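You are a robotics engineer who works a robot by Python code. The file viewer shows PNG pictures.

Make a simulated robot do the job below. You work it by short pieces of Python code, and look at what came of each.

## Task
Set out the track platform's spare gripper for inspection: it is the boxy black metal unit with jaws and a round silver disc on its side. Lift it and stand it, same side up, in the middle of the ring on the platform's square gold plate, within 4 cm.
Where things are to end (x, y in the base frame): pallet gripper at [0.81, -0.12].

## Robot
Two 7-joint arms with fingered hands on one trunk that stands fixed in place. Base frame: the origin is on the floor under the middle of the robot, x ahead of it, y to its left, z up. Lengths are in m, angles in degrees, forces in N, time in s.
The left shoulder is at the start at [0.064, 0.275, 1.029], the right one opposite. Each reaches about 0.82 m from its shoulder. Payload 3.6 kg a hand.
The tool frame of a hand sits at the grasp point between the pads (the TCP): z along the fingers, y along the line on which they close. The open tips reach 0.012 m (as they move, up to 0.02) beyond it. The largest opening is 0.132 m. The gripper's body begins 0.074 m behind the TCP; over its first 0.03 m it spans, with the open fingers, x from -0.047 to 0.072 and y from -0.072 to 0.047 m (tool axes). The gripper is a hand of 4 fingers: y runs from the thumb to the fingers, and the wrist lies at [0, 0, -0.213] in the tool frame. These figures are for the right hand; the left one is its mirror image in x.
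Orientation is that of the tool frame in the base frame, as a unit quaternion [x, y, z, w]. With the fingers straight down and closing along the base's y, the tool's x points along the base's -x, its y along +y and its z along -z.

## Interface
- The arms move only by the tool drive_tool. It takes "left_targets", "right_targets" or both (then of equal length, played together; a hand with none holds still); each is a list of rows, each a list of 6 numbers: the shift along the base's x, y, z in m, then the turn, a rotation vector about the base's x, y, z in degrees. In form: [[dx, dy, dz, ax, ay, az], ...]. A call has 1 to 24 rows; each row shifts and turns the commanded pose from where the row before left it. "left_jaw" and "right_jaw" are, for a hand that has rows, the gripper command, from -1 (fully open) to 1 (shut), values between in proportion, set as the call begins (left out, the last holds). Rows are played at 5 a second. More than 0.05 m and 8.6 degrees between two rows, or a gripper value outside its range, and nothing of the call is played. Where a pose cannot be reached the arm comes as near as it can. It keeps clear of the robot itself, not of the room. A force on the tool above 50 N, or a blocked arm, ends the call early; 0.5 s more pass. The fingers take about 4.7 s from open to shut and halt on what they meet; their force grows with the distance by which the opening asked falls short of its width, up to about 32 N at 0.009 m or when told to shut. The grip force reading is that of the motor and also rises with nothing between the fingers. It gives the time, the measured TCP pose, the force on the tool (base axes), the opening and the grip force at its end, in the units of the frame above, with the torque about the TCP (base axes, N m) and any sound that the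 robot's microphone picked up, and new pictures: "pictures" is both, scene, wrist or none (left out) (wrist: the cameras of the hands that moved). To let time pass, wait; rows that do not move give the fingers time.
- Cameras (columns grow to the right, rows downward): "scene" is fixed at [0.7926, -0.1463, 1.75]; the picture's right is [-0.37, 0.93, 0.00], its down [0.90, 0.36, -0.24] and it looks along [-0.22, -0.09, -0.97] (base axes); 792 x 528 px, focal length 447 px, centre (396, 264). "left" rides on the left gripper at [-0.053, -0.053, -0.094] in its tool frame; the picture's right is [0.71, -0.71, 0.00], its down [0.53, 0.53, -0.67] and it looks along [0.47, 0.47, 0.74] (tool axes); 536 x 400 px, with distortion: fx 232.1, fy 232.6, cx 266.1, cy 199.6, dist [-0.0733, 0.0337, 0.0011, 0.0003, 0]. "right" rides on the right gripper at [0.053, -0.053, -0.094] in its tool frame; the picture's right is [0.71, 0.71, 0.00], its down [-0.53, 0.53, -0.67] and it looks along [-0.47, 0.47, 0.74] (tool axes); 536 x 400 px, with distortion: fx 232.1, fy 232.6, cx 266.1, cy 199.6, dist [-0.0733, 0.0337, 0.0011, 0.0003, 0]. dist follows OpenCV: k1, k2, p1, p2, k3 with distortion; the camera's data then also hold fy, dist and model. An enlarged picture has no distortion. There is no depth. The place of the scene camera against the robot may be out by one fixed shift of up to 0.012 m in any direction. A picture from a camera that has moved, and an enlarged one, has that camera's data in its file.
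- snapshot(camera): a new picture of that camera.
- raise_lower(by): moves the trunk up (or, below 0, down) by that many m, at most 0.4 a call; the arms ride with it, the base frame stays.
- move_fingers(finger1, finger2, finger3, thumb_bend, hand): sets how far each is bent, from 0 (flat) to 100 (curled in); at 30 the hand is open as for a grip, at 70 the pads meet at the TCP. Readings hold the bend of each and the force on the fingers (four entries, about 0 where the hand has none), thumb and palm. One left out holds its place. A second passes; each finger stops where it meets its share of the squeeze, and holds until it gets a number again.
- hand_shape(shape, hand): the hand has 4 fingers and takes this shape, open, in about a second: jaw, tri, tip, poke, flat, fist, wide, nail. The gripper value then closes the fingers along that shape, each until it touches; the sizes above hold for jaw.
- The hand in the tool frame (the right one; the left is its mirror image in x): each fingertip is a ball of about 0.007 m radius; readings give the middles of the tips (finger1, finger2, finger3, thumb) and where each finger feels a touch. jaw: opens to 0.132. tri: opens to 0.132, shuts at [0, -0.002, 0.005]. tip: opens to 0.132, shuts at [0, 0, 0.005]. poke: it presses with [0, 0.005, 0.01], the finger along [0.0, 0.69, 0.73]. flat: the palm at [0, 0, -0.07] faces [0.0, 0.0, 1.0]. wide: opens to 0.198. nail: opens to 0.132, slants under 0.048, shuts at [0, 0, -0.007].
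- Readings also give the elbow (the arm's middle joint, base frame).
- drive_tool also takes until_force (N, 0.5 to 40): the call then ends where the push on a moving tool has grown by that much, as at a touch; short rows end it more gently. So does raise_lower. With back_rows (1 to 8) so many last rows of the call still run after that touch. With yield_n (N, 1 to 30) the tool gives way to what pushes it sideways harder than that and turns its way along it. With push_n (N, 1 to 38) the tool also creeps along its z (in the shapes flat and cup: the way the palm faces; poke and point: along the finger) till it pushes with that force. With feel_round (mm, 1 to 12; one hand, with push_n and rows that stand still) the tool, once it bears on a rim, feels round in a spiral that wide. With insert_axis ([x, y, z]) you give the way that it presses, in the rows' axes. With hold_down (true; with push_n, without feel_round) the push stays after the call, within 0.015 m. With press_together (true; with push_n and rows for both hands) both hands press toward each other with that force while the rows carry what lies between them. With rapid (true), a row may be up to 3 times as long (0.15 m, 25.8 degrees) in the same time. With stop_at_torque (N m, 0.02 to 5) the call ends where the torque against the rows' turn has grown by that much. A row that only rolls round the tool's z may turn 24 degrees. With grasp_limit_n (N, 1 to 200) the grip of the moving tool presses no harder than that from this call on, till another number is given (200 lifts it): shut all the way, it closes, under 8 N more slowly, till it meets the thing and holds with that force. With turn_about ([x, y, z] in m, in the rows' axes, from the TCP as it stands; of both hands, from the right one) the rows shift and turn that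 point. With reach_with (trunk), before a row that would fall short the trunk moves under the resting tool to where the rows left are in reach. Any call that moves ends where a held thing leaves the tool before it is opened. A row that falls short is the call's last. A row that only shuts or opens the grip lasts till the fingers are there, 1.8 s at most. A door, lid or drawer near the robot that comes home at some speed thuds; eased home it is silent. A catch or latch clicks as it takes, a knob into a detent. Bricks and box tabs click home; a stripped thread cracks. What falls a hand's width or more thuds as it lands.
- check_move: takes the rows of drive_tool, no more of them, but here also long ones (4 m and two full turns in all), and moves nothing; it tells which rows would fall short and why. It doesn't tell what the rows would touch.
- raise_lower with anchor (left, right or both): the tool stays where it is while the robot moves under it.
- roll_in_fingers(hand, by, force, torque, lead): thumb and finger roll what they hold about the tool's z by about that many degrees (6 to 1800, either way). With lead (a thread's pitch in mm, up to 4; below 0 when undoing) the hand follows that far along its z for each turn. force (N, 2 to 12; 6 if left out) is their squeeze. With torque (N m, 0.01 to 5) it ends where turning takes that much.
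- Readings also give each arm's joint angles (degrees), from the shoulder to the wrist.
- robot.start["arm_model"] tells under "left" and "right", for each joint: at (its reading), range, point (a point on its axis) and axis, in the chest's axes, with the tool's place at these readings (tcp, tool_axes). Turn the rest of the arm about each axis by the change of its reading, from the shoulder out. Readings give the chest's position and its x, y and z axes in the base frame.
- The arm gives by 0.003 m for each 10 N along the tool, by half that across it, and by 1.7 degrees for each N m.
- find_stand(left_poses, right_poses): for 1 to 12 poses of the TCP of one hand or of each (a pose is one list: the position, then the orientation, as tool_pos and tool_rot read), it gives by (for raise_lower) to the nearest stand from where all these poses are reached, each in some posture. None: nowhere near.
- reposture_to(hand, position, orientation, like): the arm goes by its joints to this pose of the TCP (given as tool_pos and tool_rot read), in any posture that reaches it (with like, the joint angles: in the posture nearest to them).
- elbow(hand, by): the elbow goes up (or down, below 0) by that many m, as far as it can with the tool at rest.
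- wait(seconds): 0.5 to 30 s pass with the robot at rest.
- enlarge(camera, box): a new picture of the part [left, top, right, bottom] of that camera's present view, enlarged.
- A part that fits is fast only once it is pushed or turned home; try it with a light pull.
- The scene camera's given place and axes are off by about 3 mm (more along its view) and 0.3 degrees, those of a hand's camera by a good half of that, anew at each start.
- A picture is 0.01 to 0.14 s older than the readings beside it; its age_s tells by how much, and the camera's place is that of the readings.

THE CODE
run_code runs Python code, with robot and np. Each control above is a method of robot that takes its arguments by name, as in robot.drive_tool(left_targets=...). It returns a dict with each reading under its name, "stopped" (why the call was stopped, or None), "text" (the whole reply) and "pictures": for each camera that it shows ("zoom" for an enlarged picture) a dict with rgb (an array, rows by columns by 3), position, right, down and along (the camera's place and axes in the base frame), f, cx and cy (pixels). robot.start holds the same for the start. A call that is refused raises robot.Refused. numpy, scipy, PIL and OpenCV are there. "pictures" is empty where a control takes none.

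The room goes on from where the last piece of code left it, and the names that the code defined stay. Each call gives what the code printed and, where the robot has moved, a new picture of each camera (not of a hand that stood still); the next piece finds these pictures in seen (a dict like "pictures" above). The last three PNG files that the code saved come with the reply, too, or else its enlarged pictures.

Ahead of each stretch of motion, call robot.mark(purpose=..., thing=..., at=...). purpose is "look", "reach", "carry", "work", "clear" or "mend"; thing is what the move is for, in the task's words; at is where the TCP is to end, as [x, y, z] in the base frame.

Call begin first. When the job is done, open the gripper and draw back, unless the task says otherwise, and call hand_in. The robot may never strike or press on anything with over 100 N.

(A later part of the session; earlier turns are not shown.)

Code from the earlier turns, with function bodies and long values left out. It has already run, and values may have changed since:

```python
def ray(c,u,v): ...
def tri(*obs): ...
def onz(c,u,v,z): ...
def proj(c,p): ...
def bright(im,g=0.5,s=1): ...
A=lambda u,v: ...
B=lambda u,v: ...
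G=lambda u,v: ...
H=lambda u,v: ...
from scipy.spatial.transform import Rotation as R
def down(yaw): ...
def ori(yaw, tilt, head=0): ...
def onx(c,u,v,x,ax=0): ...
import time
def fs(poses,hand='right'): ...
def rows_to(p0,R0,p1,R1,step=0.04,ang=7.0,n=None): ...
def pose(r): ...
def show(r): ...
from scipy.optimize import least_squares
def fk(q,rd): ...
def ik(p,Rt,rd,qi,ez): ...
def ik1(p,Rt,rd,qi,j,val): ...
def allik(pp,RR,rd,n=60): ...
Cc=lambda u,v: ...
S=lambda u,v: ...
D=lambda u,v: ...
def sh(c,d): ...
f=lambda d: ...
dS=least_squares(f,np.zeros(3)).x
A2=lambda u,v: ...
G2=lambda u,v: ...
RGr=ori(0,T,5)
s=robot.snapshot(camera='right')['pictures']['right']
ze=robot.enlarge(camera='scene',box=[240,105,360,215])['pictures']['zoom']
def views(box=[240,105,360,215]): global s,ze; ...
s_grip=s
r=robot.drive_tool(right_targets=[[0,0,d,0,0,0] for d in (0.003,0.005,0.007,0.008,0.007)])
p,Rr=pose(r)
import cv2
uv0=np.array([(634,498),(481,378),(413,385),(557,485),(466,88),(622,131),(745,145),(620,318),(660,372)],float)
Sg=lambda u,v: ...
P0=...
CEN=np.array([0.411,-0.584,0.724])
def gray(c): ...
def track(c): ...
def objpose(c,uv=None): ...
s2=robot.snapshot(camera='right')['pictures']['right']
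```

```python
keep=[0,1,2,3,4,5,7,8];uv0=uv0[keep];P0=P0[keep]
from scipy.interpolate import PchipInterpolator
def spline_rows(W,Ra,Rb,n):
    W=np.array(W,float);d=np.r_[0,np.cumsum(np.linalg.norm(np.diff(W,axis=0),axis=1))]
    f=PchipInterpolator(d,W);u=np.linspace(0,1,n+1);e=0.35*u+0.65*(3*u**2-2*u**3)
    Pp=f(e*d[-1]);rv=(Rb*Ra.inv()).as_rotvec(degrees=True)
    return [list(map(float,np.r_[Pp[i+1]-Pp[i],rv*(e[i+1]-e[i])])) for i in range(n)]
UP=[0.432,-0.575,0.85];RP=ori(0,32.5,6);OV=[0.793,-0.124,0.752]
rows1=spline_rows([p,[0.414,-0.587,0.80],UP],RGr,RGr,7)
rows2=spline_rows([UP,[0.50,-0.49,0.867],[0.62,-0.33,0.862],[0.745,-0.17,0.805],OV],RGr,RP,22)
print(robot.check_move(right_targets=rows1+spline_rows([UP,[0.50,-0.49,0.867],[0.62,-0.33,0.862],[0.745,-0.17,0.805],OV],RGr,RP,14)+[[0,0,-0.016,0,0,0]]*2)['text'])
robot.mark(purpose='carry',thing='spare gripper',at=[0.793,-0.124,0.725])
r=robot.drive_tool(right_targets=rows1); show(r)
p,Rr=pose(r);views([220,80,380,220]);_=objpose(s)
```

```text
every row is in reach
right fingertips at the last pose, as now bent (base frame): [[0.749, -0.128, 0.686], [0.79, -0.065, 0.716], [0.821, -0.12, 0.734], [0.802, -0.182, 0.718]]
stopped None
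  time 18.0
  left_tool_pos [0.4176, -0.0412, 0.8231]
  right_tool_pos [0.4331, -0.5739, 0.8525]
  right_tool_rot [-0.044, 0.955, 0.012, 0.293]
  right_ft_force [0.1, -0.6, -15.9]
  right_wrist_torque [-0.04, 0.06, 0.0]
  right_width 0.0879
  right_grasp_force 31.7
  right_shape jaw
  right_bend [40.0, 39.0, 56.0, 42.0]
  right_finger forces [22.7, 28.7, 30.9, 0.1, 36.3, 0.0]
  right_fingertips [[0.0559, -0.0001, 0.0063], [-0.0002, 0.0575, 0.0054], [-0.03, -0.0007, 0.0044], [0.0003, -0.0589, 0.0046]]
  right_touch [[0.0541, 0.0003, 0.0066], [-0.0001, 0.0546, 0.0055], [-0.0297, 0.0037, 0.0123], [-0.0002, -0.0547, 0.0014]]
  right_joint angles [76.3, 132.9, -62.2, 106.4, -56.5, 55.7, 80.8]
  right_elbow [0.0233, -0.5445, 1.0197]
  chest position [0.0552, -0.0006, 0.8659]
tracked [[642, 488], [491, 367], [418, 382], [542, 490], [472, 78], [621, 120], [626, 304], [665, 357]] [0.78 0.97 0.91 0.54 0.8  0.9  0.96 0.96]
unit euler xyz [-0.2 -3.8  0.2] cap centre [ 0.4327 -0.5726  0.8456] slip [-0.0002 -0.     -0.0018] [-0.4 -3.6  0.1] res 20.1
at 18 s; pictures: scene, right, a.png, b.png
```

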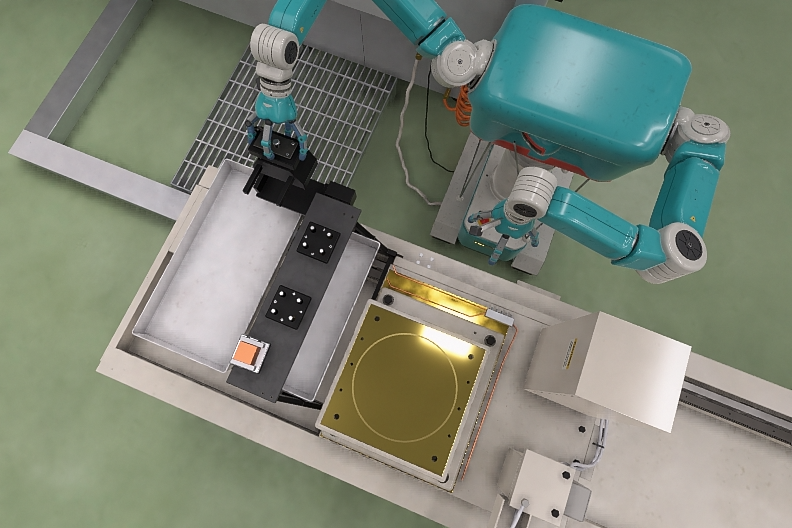

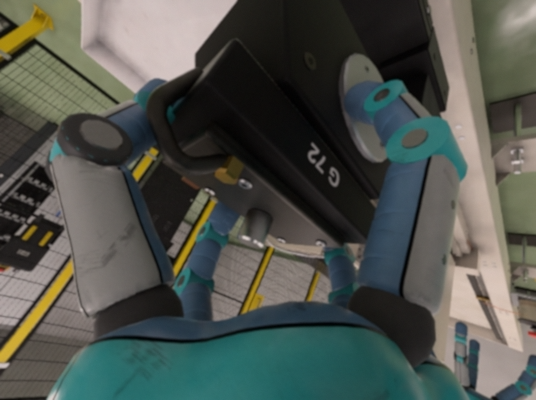

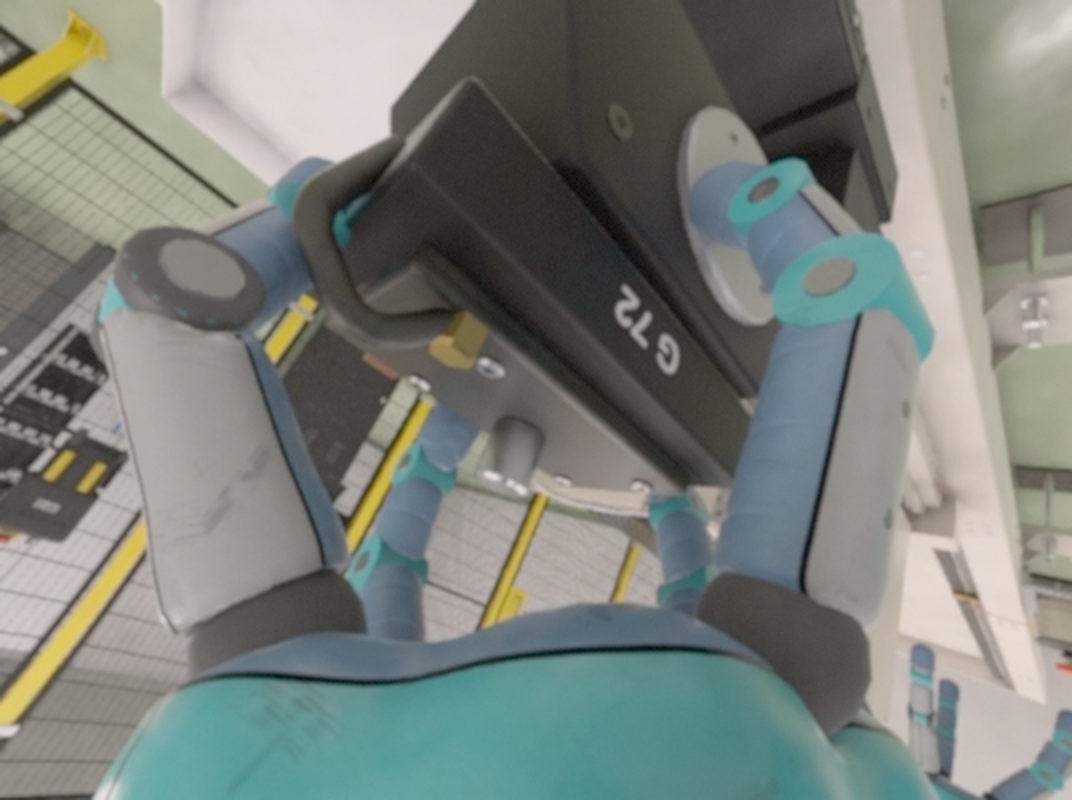

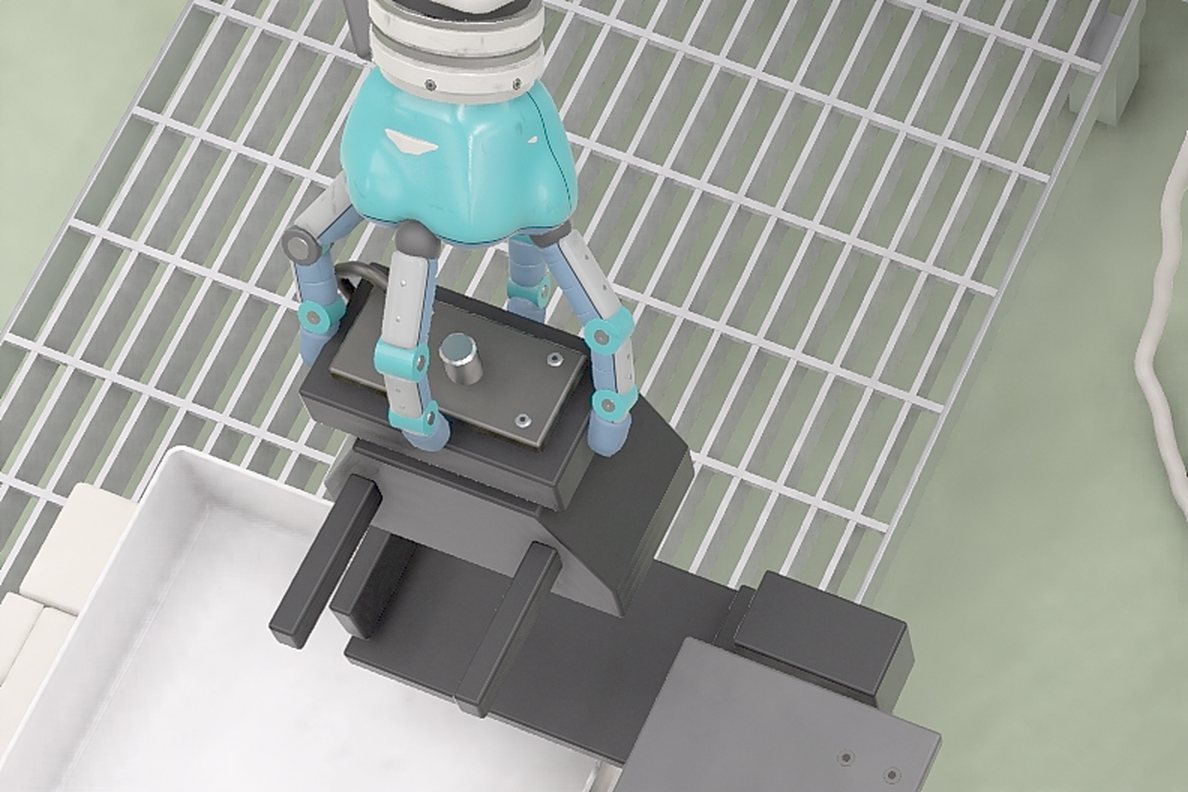

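```python
keep=[0,1,2,4,5,6,7];uv0=uv0[keep];P0=P0[keep]
RP=ori(0,32,6);OV=[0.792,-0.124,0.748]
rows2=spline_rows([UP,[0.50,-0.49,0.867],[0.62,-0.33,0.862],[0.745,-0.17,0.805],OV],RGr,RP,22)
ck=robot.check_move(right_targets=rows2+[[0,0,-0.016,0,0,0]]*2)['text'];print(ck)
if 'every row is in reach' in ck:
    robot.mark(purpose='carry',thing='spare gripper',at=[0.792,-0.124,0.725])
    r=robot.drive_tool(right_targets=rows2); show(r)
    p,Rr=pose(r);views([300,280,510,480]);Ro,co=objpose(s)
```

```text
every row is in reach
right fingertips at the last pose, as now bent (base frame): [[0.748, -0.128, 0.683], [0.789, -0.065, 0.712], [0.82, -0.12, 0.729], [0.801, -0.182, 0.714]]
stopped None
  time 23.7
  left_tool_pos [0.4179, -0.0433, 0.8231]
  right_tool_pos [0.7923, -0.1246, 0.7512]
  right_tool_rot [-0.05, 0.96, 0.012, 0.275]
  right_ft_force [-0.2, 0.4, -15.4]
  right_wrist_torque [-0.04, 0.02, 0.0]
  right_width 0.0873
  right_grasp_force 32.4
  right_shape jaw
  right_bend [40.0, 39.0, 56.0, 42.0]
  right_finger forces [19.9, 28.8, 31.4, 0.0, 36.4, 0.1]
  right_fingertips [[0.057, -0.0004, 0.0065], [-0.0002, 0.0575, 0.0054], [-0.03, -0.0007, 0.0044], [0.0003, -0.0575, 0.0045]]
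  right_touch [[0.0542, 0.0001, 0.0075], [-0.0005, 0.0551, 0.005], [-0.0295, 0.0031, 0.0118], [0.0, -0.0552, 0.0012]]
  right_joint angles [106.7, 20.3, -58.0, 25.2, -114.9, 68.3, 111.8]
  right_elbow [0.4072, -0.2374, 0.9021]
  chest position [0.0572, 0.001, 0.8654]
tracked [[643, 485], [493, 366], [418, 381], [473, 76], [622, 119], [627, 302], [667, 355]] [0.75 0.98 0.89 0.81 0.88 0.96 0.95]
unit euler xyz [-1.2 -1.5  0.7] cap centre [ 0.793  -0.1208  0.7429] slip [-0.0004 -0.0002 -0.0025] [-1.1 -3.3 -0.2] res 0.7
at 24 s; pictures: scene, right, a.png, b.png
```

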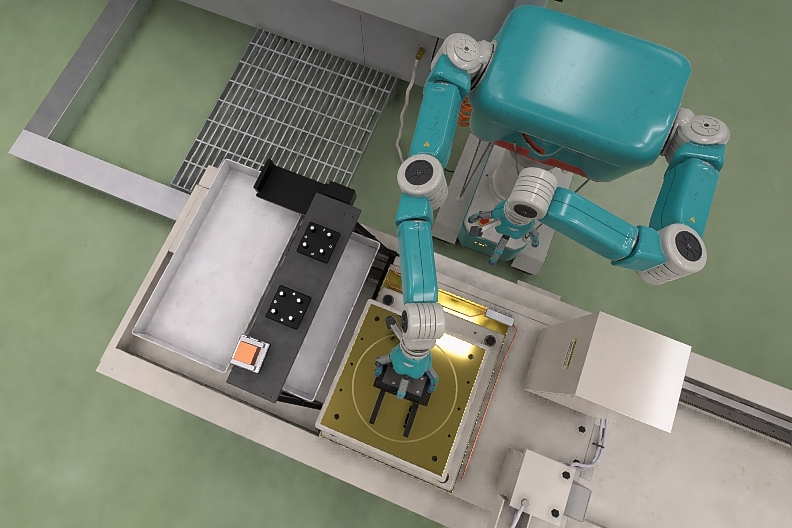

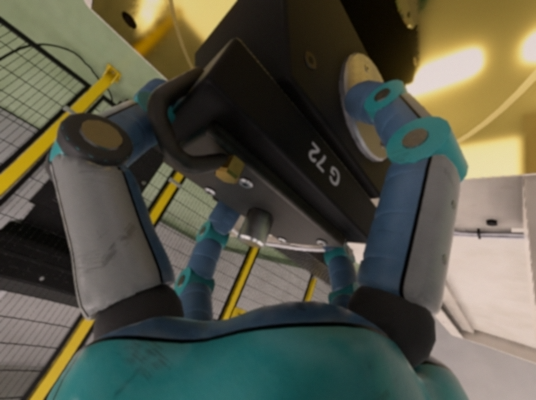

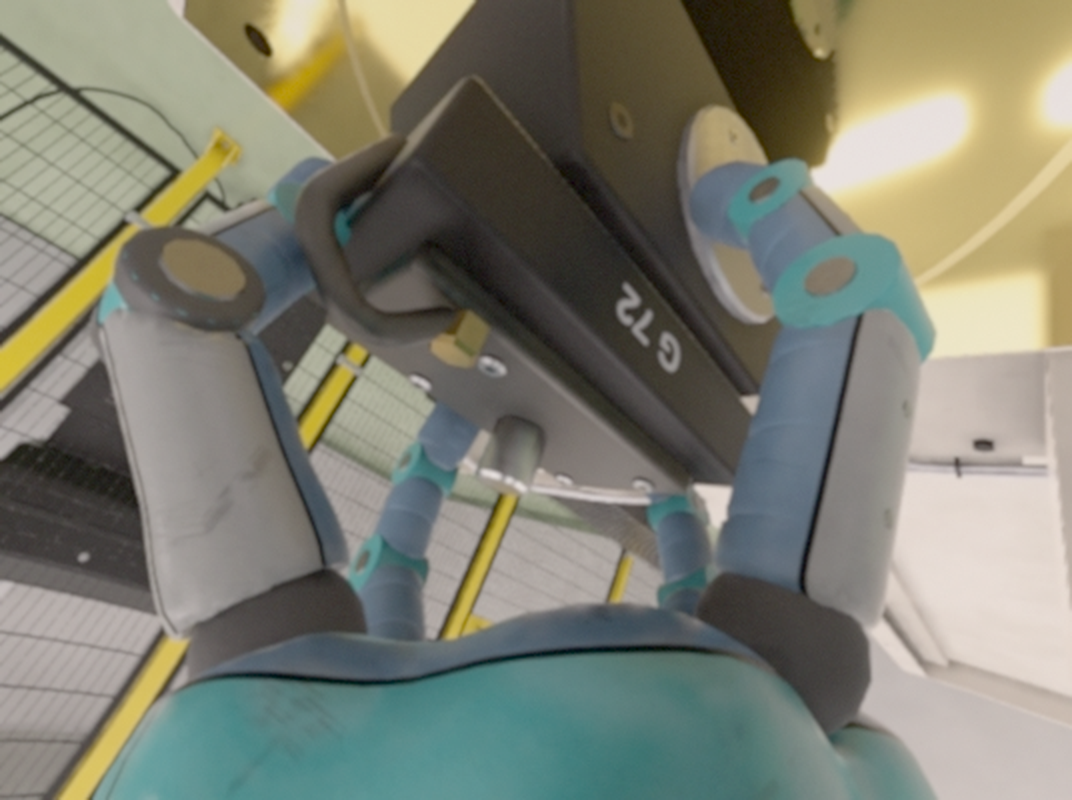

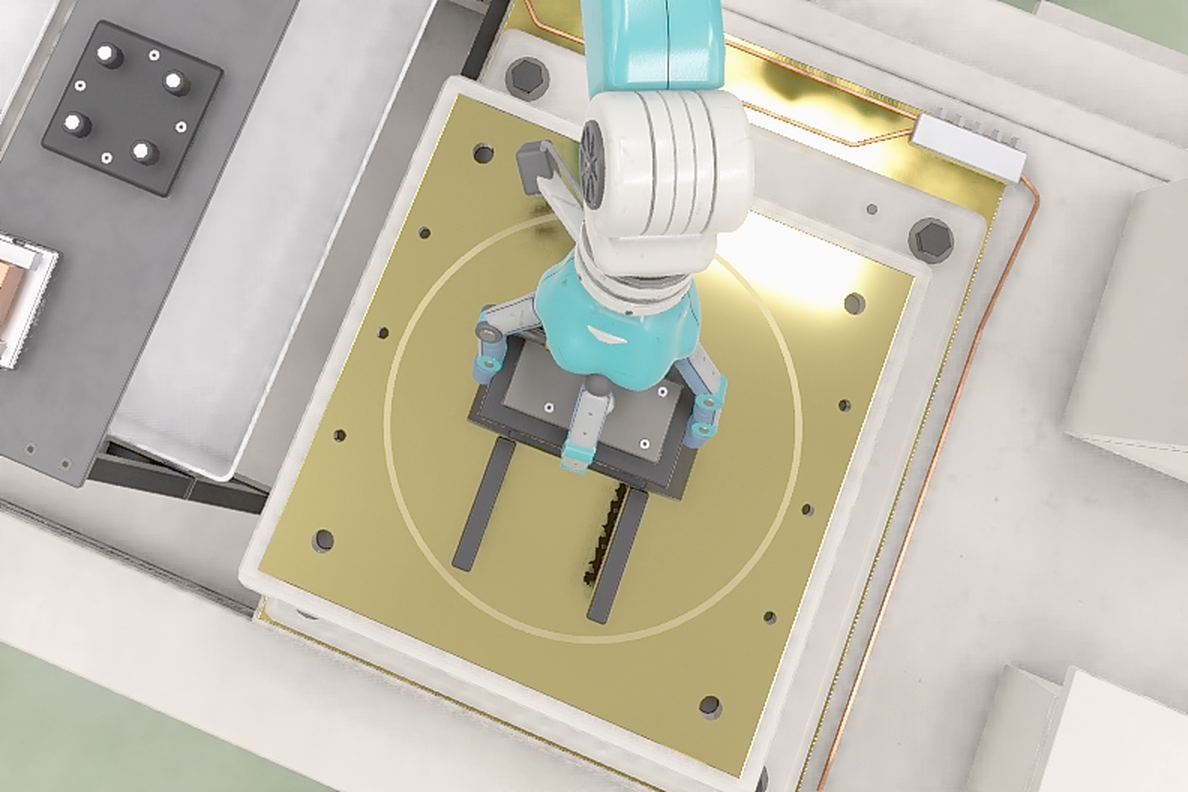

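```python
robot.mark(purpose='carry',thing='spare gripper',at=[0.792,-0.124,0.725])
rows=[[0,0,-0.005,0.3,0,0]]*3+[[0,0,-0.003,0,0,0]]+[[0,0,-0.002,0,0,0]]*10
r=robot.drive_tool(right_targets=rows,until_force=12); show(r)
p,Rr=pose(r);views([300,280,510,480]);Ro,co=objpose(s)
```

```text
stopped stopped in row 14 (right hand): the force on the tool changed by as much as was asked; the commanded pose now lies on the row's line, as far along as the tool got
  time 27.0
  left_tool_pos [0.4176, -0.0433, 0.8231]
  right_tool_pos [0.7905, -0.1234, 0.7206]
  right_tool_rot [-0.049, 0.96, 0.021, 0.275]
  right_ft_force [1.0, 0.0, -9.9]
  right_wrist_torque [-0.03, 0.2, 0.0]
  right_width 0.0871
  right_grasp_force 31.6
  right_shape jaw
  right_bend [40.0, 39.0, 56.0, 42.0]
  right_finger forces [20.0, 29.1, 31.9, 0.1, 36.3, 0.1]
  right_fingertips [[0.058, -0.0003, 0.0047], [-0.0002, 0.0575, 0.0054], [-0.03, -0.0007, 0.0044], [0.0003, -0.0575, 0.0045]]
  right_touch [[0.0541, 0.0002, 0.0076], [0.0007, 0.0551, 0.0057], [-0.0281, 0.0028, 0.0124], [-0.0001, -0.0545, 0.0025]]
  right_joint angles [103.0, 21.6, -58.6, 29.6, -115.4, 66.3, 114.5]
  right_elbow [0.4085, -0.2504, 0.884]
  chest position [0.0568, 0.001, 0.8654]
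tracked [[642, 487], [491, 368], [418, 382], [472, 79], [622, 122], [626, 304], [666, 358]] [0.74 0.96 0.92 0.76 0.88 0.97 0.96]
unit euler xyz [-0.  -0.8  1.1] cap centre [ 0.7898 -0.1208  0.7155] slip [-0.0002  0.0001 -0.0022] [-0.8 -2.8 -0. ] res 0.6
at 27 s; pictures: scene, right, a.png, b.png
```

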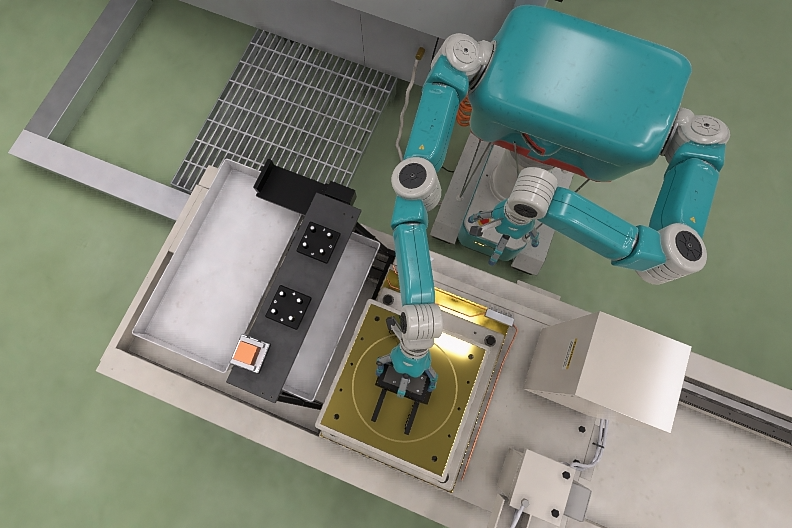

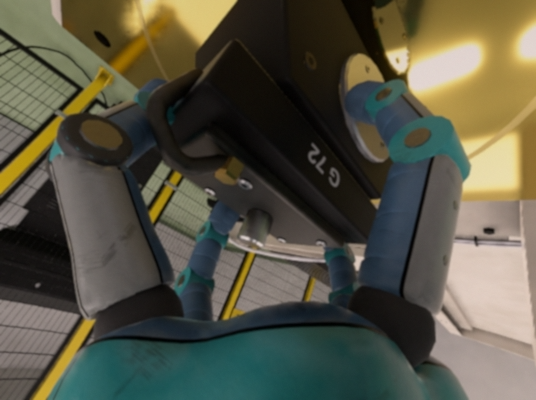

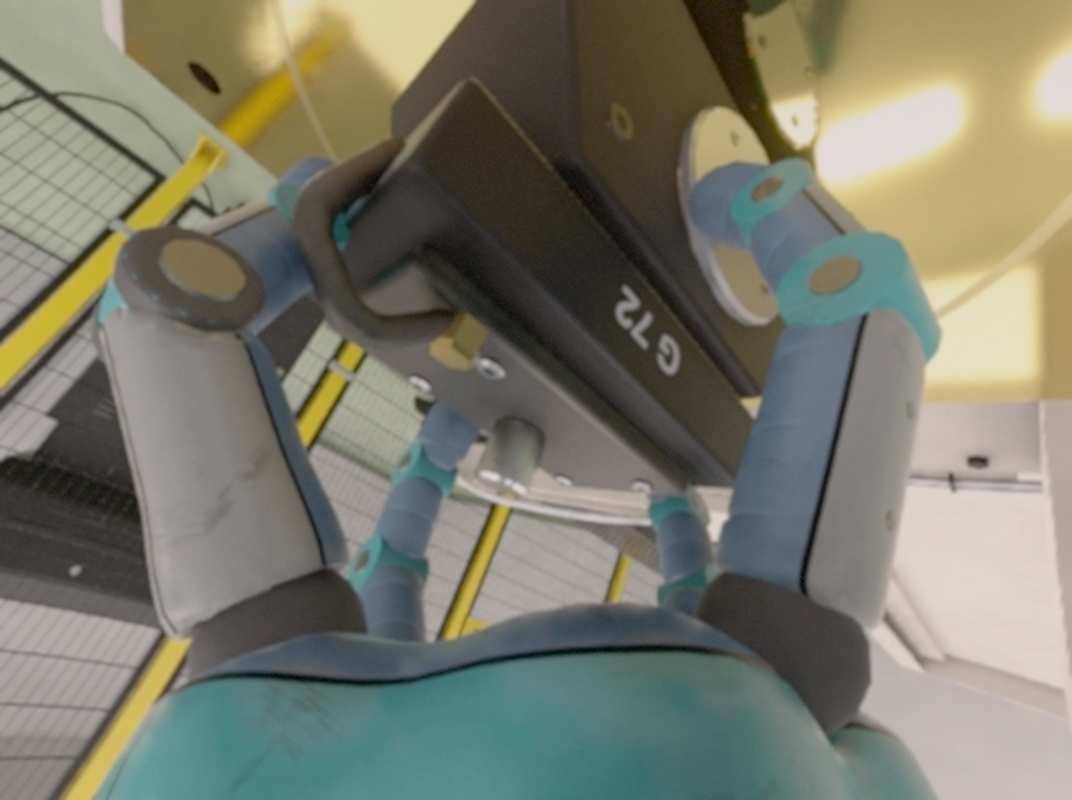

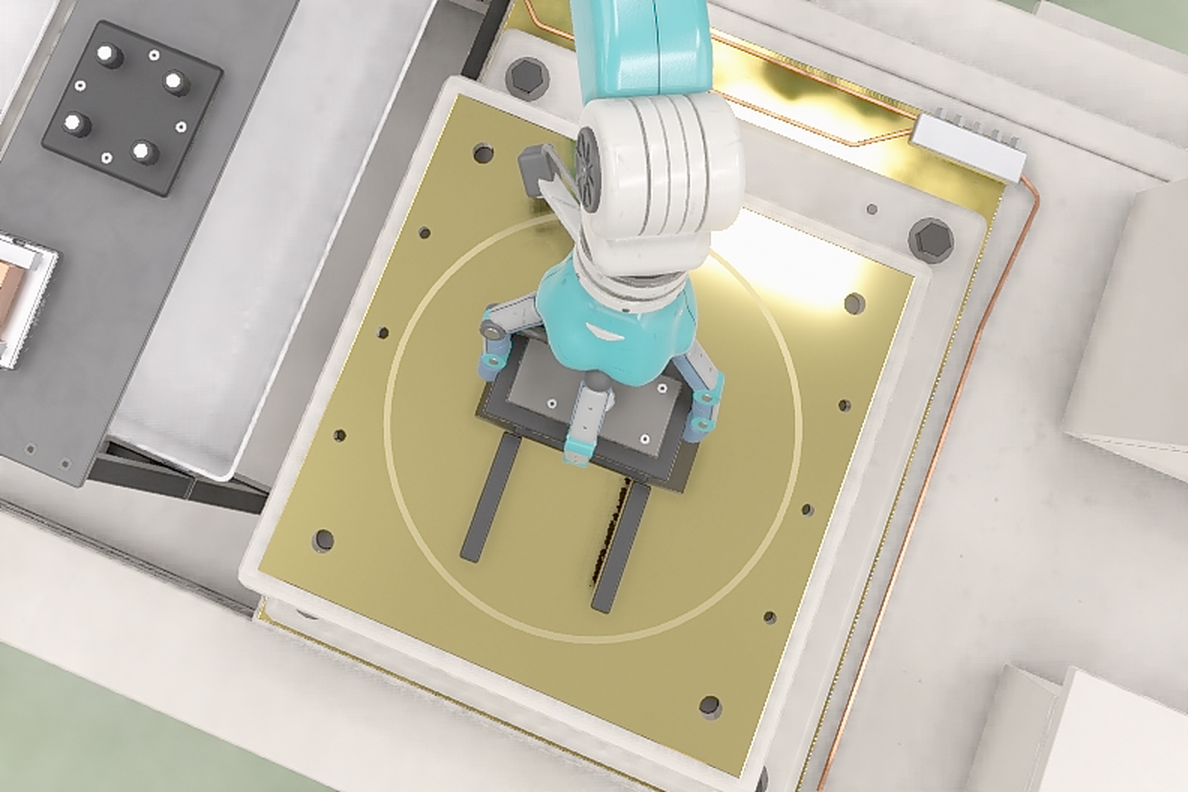

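```python
robot.mark(purpose='carry',thing='spare gripper',at=[0.791,-0.123,0.719])
r=robot.drive_tool(right_targets=[[0,0,-0.002,0,0,0]]); print(r['stopped'],r['right_ft_force'],r['right_tool_pos'])
robot.mark(purpose='clear',thing='spare gripper',at=[0.791,-0.123,0.719])
r=robot.drive_tool(right_targets=[[0]*6]*10,right_jaw=-1); show(r)
p,Rr=pose(r);views([300,280,510,480]);Ro,co=objpose(s)
print([(p+Rr.apply(t)).round(3) for t in r['right_fingertips']])
```

```text
None [1.5, -1.4, -7.0] [0.7907, -0.1234, 0.7204]
stopped None
  time 32.8
  left_tool_pos [0.4171, -0.0404, 0.8238]
  right_tool_pos [0.7877, -0.1241, 0.7196]
  right_tool_rot [-0.049, 0.96, 0.021, 0.274]
  right_ft_force [-0.3, -0.4, -0.4]
  right_mean force [0.03, -0.16, -1.1]
  right_wrist_torque [-0.05, -0.02, -0.01]
  right_width 0.1314
  right_grasp_force 0.1
  right_shape jaw
  right_bend [30.0, 30.0, 30.0, 29.0]
  right_finger forces [0.1, 0.0, 0.0, 0.1, 0.1, 0.0]
  right_fingertips [[0.0721, 0.0003, 0.005], [0.0006, 0.0723, 0.0056], [-0.0719, 0.0001, 0.0064], [-0.0004, -0.0723, 0.0049]]
  right_joint angles [102.4, 22.3, -58.9, 31.6, -115.6, 66.6, 115.6]
  right_elbow [0.4097, -0.2558, 0.8769]
  chest position [0.0556, -0.0002, 0.8653]
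tracked [[636, 490], [482, 372], [413, 383], [462, 86], [615, 127], [617, 310], [657, 362]] [0.75 0.99 0.96 0.7  0.89 0.99 0.97]
unit euler xyz [0.2 0.6 1.4] cap centre [ 0.7887 -0.1198  0.7137] slip [ 0.0012 -0.0001 -0.0014] [-0.7 -1.6  0.3] res 0.9
[array([ 0.729, -0.129,  0.677]), array([ 0.782, -0.052,  0.716]), array([ 0.852, -0.118,  0.752]), array([ 0.798, -0.196,  0.715])]
at 33 s; pictures: scene, right, a.png, b.png
```

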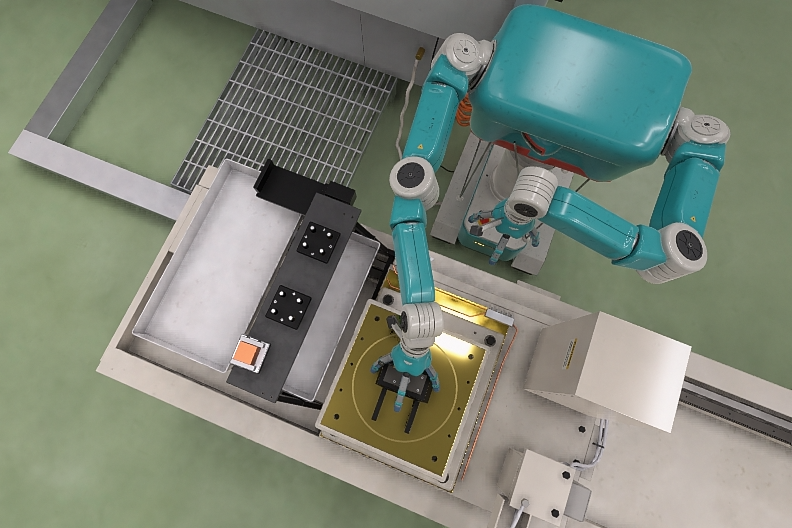

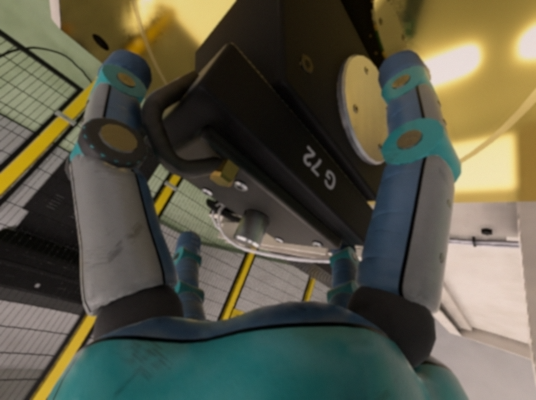

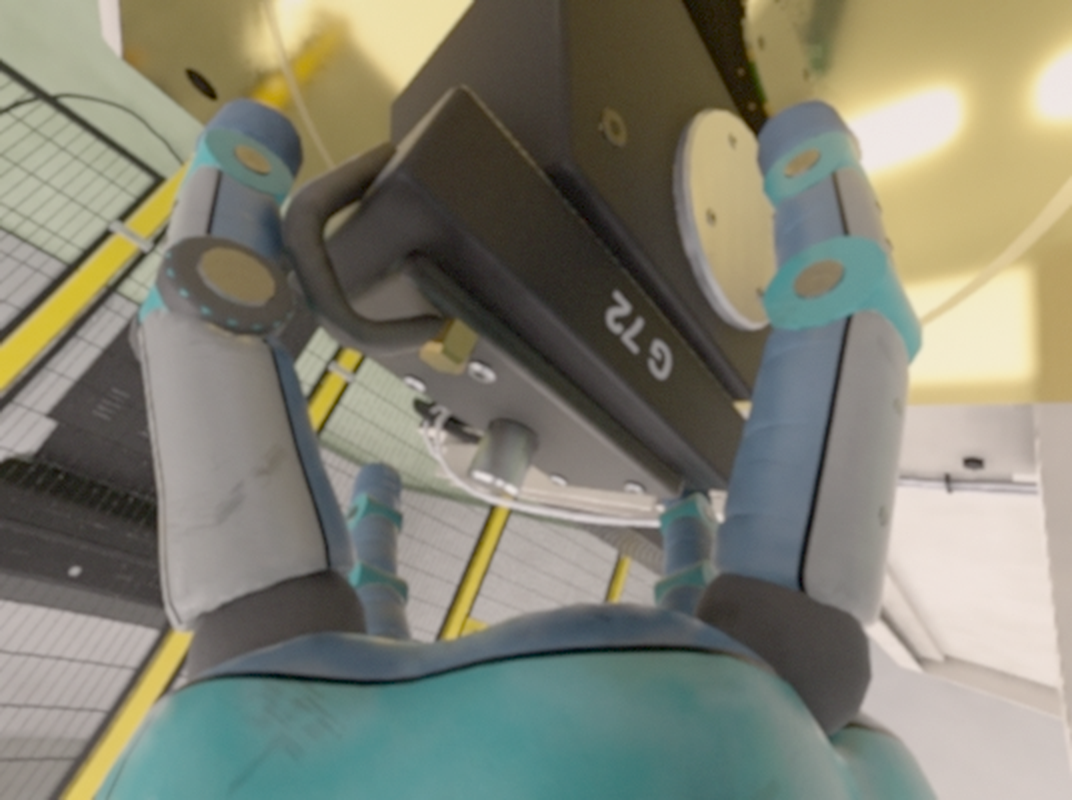

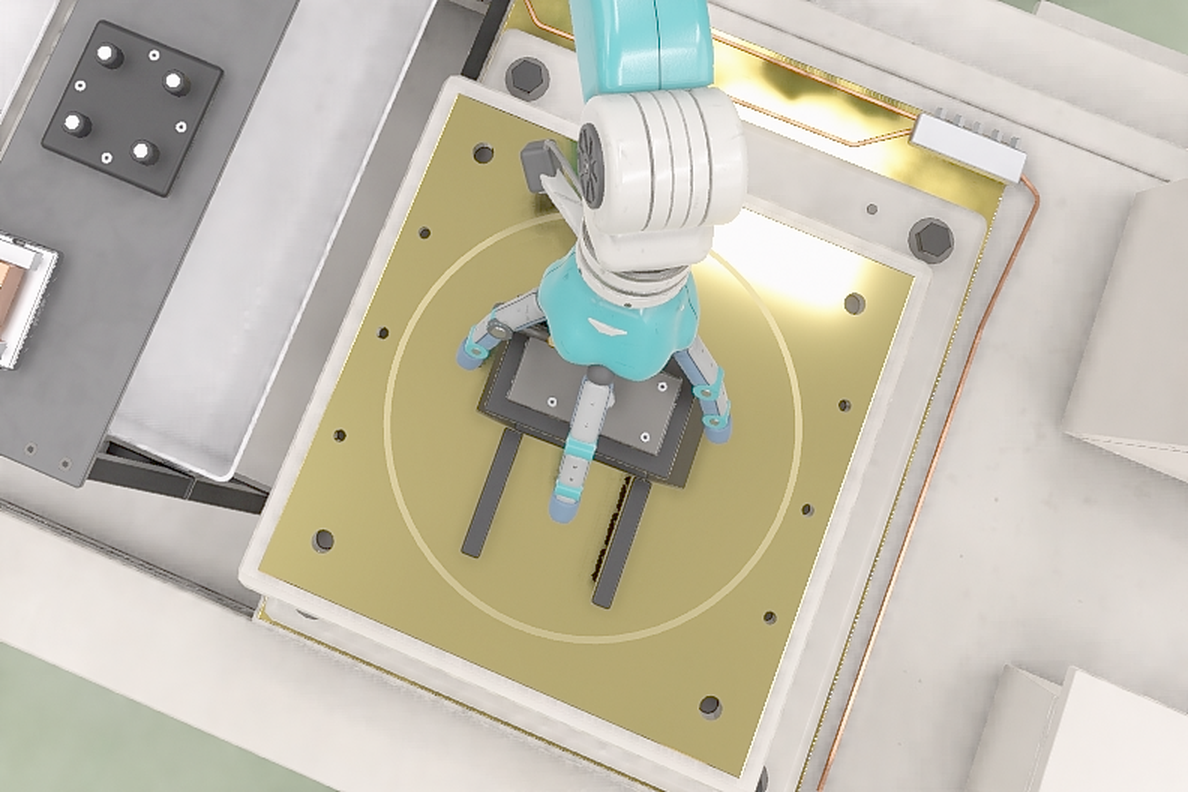

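```python
END=[0.67,-0.19,0.87]
rows=spline_rows([p,p+[-0.022,-0.002,0.05],p+[-0.05,-0.012,0.095],END],Rr,Rr,10)
ck=robot.check_move(right_targets=rows)['text'];print(ck)
if 'every row is in reach' in ck:
    robot.mark(purpose='clear',thing='spare gripper',at=END)
    r=robot.drive_tool(right_targets=rows); show(r)
    views([300,280,510,480])
```

```text
every row is in reach
right fingertips at the last pose, as now bent (base frame): [[0.617, -0.195, 0.825], [0.67, -0.117, 0.863], [0.738, -0.183, 0.901], [0.685, -0.262, 0.863]]
stopped None
  time 35.2
  left_tool_pos [0.4171, -0.0403, 0.8239]
  right_tool_pos [0.6747, -0.1895, 0.8672]
  right_tool_rot [-0.048, 0.959, 0.023, 0.278]
  right_ft_force [0.5, -0.9, 0.6]
  right_wrist_torque [0.02, 0.01, -0.03]
  right_width 0.1314
  right_grasp_force 0.1
  right_shape jaw
  right_bend [30.0, 30.0, 30.0, 29.0]
  right_finger forces [0.0, 0.0, 0.0, 0.1, 0.0, 0.1]
  right_fingertips [[0.0721, 0.0003, 0.005], [0.0006, 0.0723, 0.0056], [-0.0719, 0.0001, 0.0064], [-0.0004, -0.0723, 0.0049]]
  right_joint angles [103.6, 51.0, -52.3, 79.9, -108.8, 89.9, 133.2]
  right_elbow [0.3813, -0.3997, 0.9343]
  chest position [0.0555, -0.0001, 0.8653]
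at 35 s; pictures: scene, right, a.png, b.png
```

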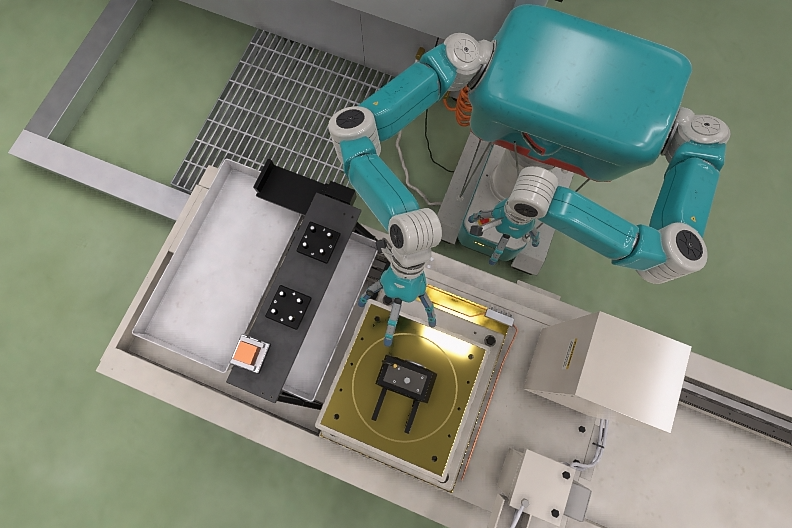

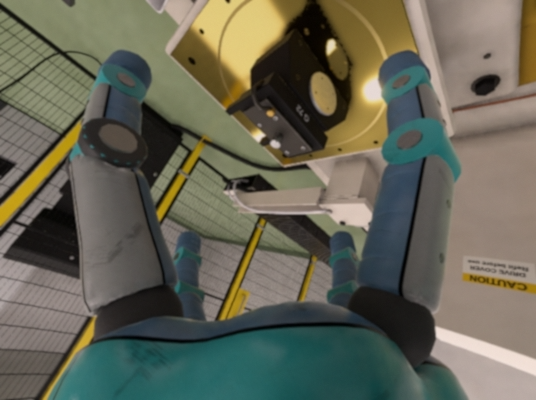

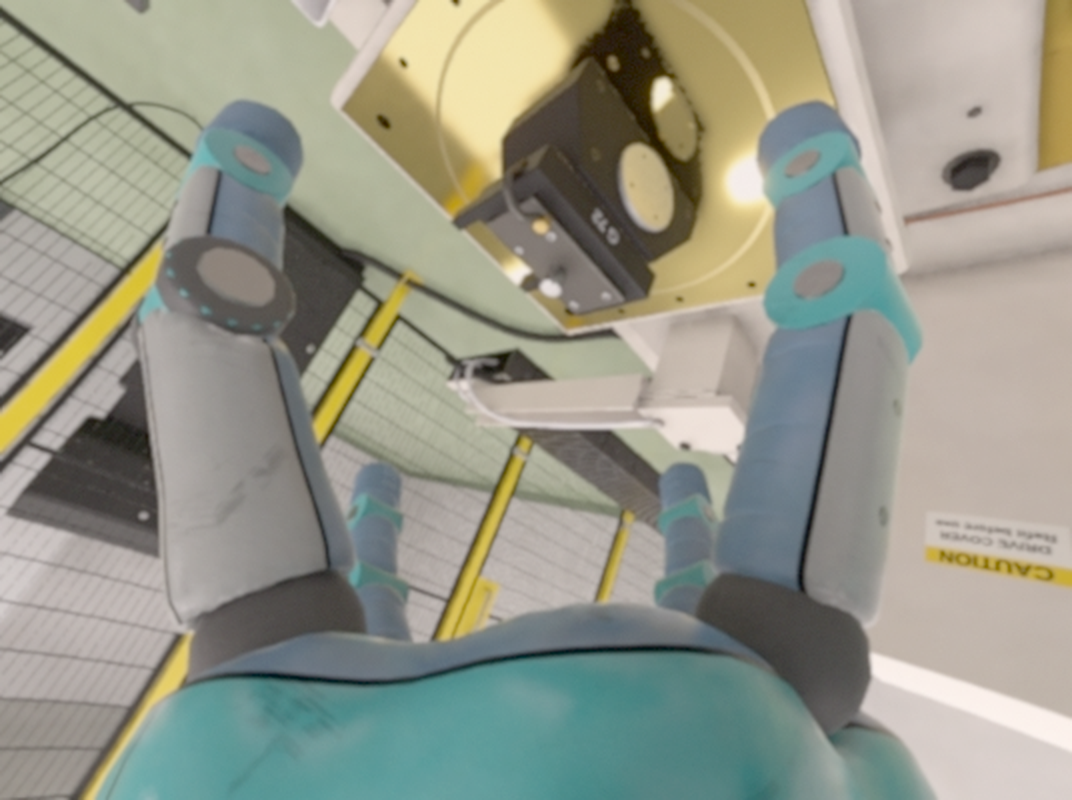

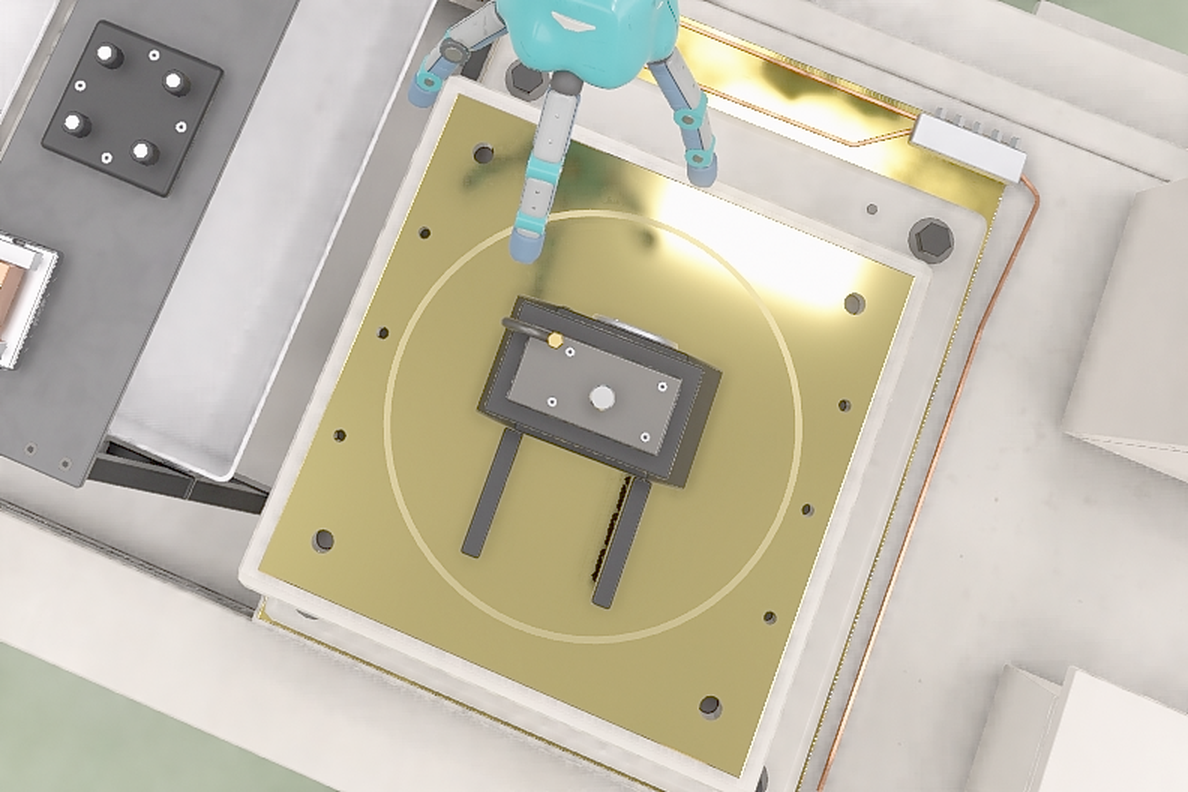

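```python
E=lambda u,v:(sh(ze,dS),u/1.5,v/1.5)
ring=onz(*E(593,426),0.636)
body=np.mean([onz(*E(*u),0.645) for u in [(519,296),(722,373),(684,489),(478,410)]],axis=0)
tipm=np.mean([onz(*E(*u),0.682) for u in [(469,555),(601,607)]],axis=0);rear=onz(*E(638,325),0.68)
box=(tipm+rear)/2
print('pin',tri(E(602,398),(s,549/2,288/2)))
for n,c in (('body',body),('outline',box)): print(n,c.round(3),'to ring',np.linalg.norm((c-ring)[:2]).round(3),'to goal',np.linalg.norm(c[:2]-[0.81,-0.12]).round(3))
print('ring',ring)
```

```text
pin (array([ 0.7885, -0.1213,  0.7496]), [0.0, 0.0])
body [ 0.786 -0.121  0.645] to ring 0.021 to goal 0.024
outline [ 0.819 -0.116  0.681] to ring 0.013 to goal 0.01
ring [ 0.8061 -0.1172  0.636 ]
at 35 s; pictures: none, as the robot has not moved
```

Request:
hand_in()

```text
Handed in.
```

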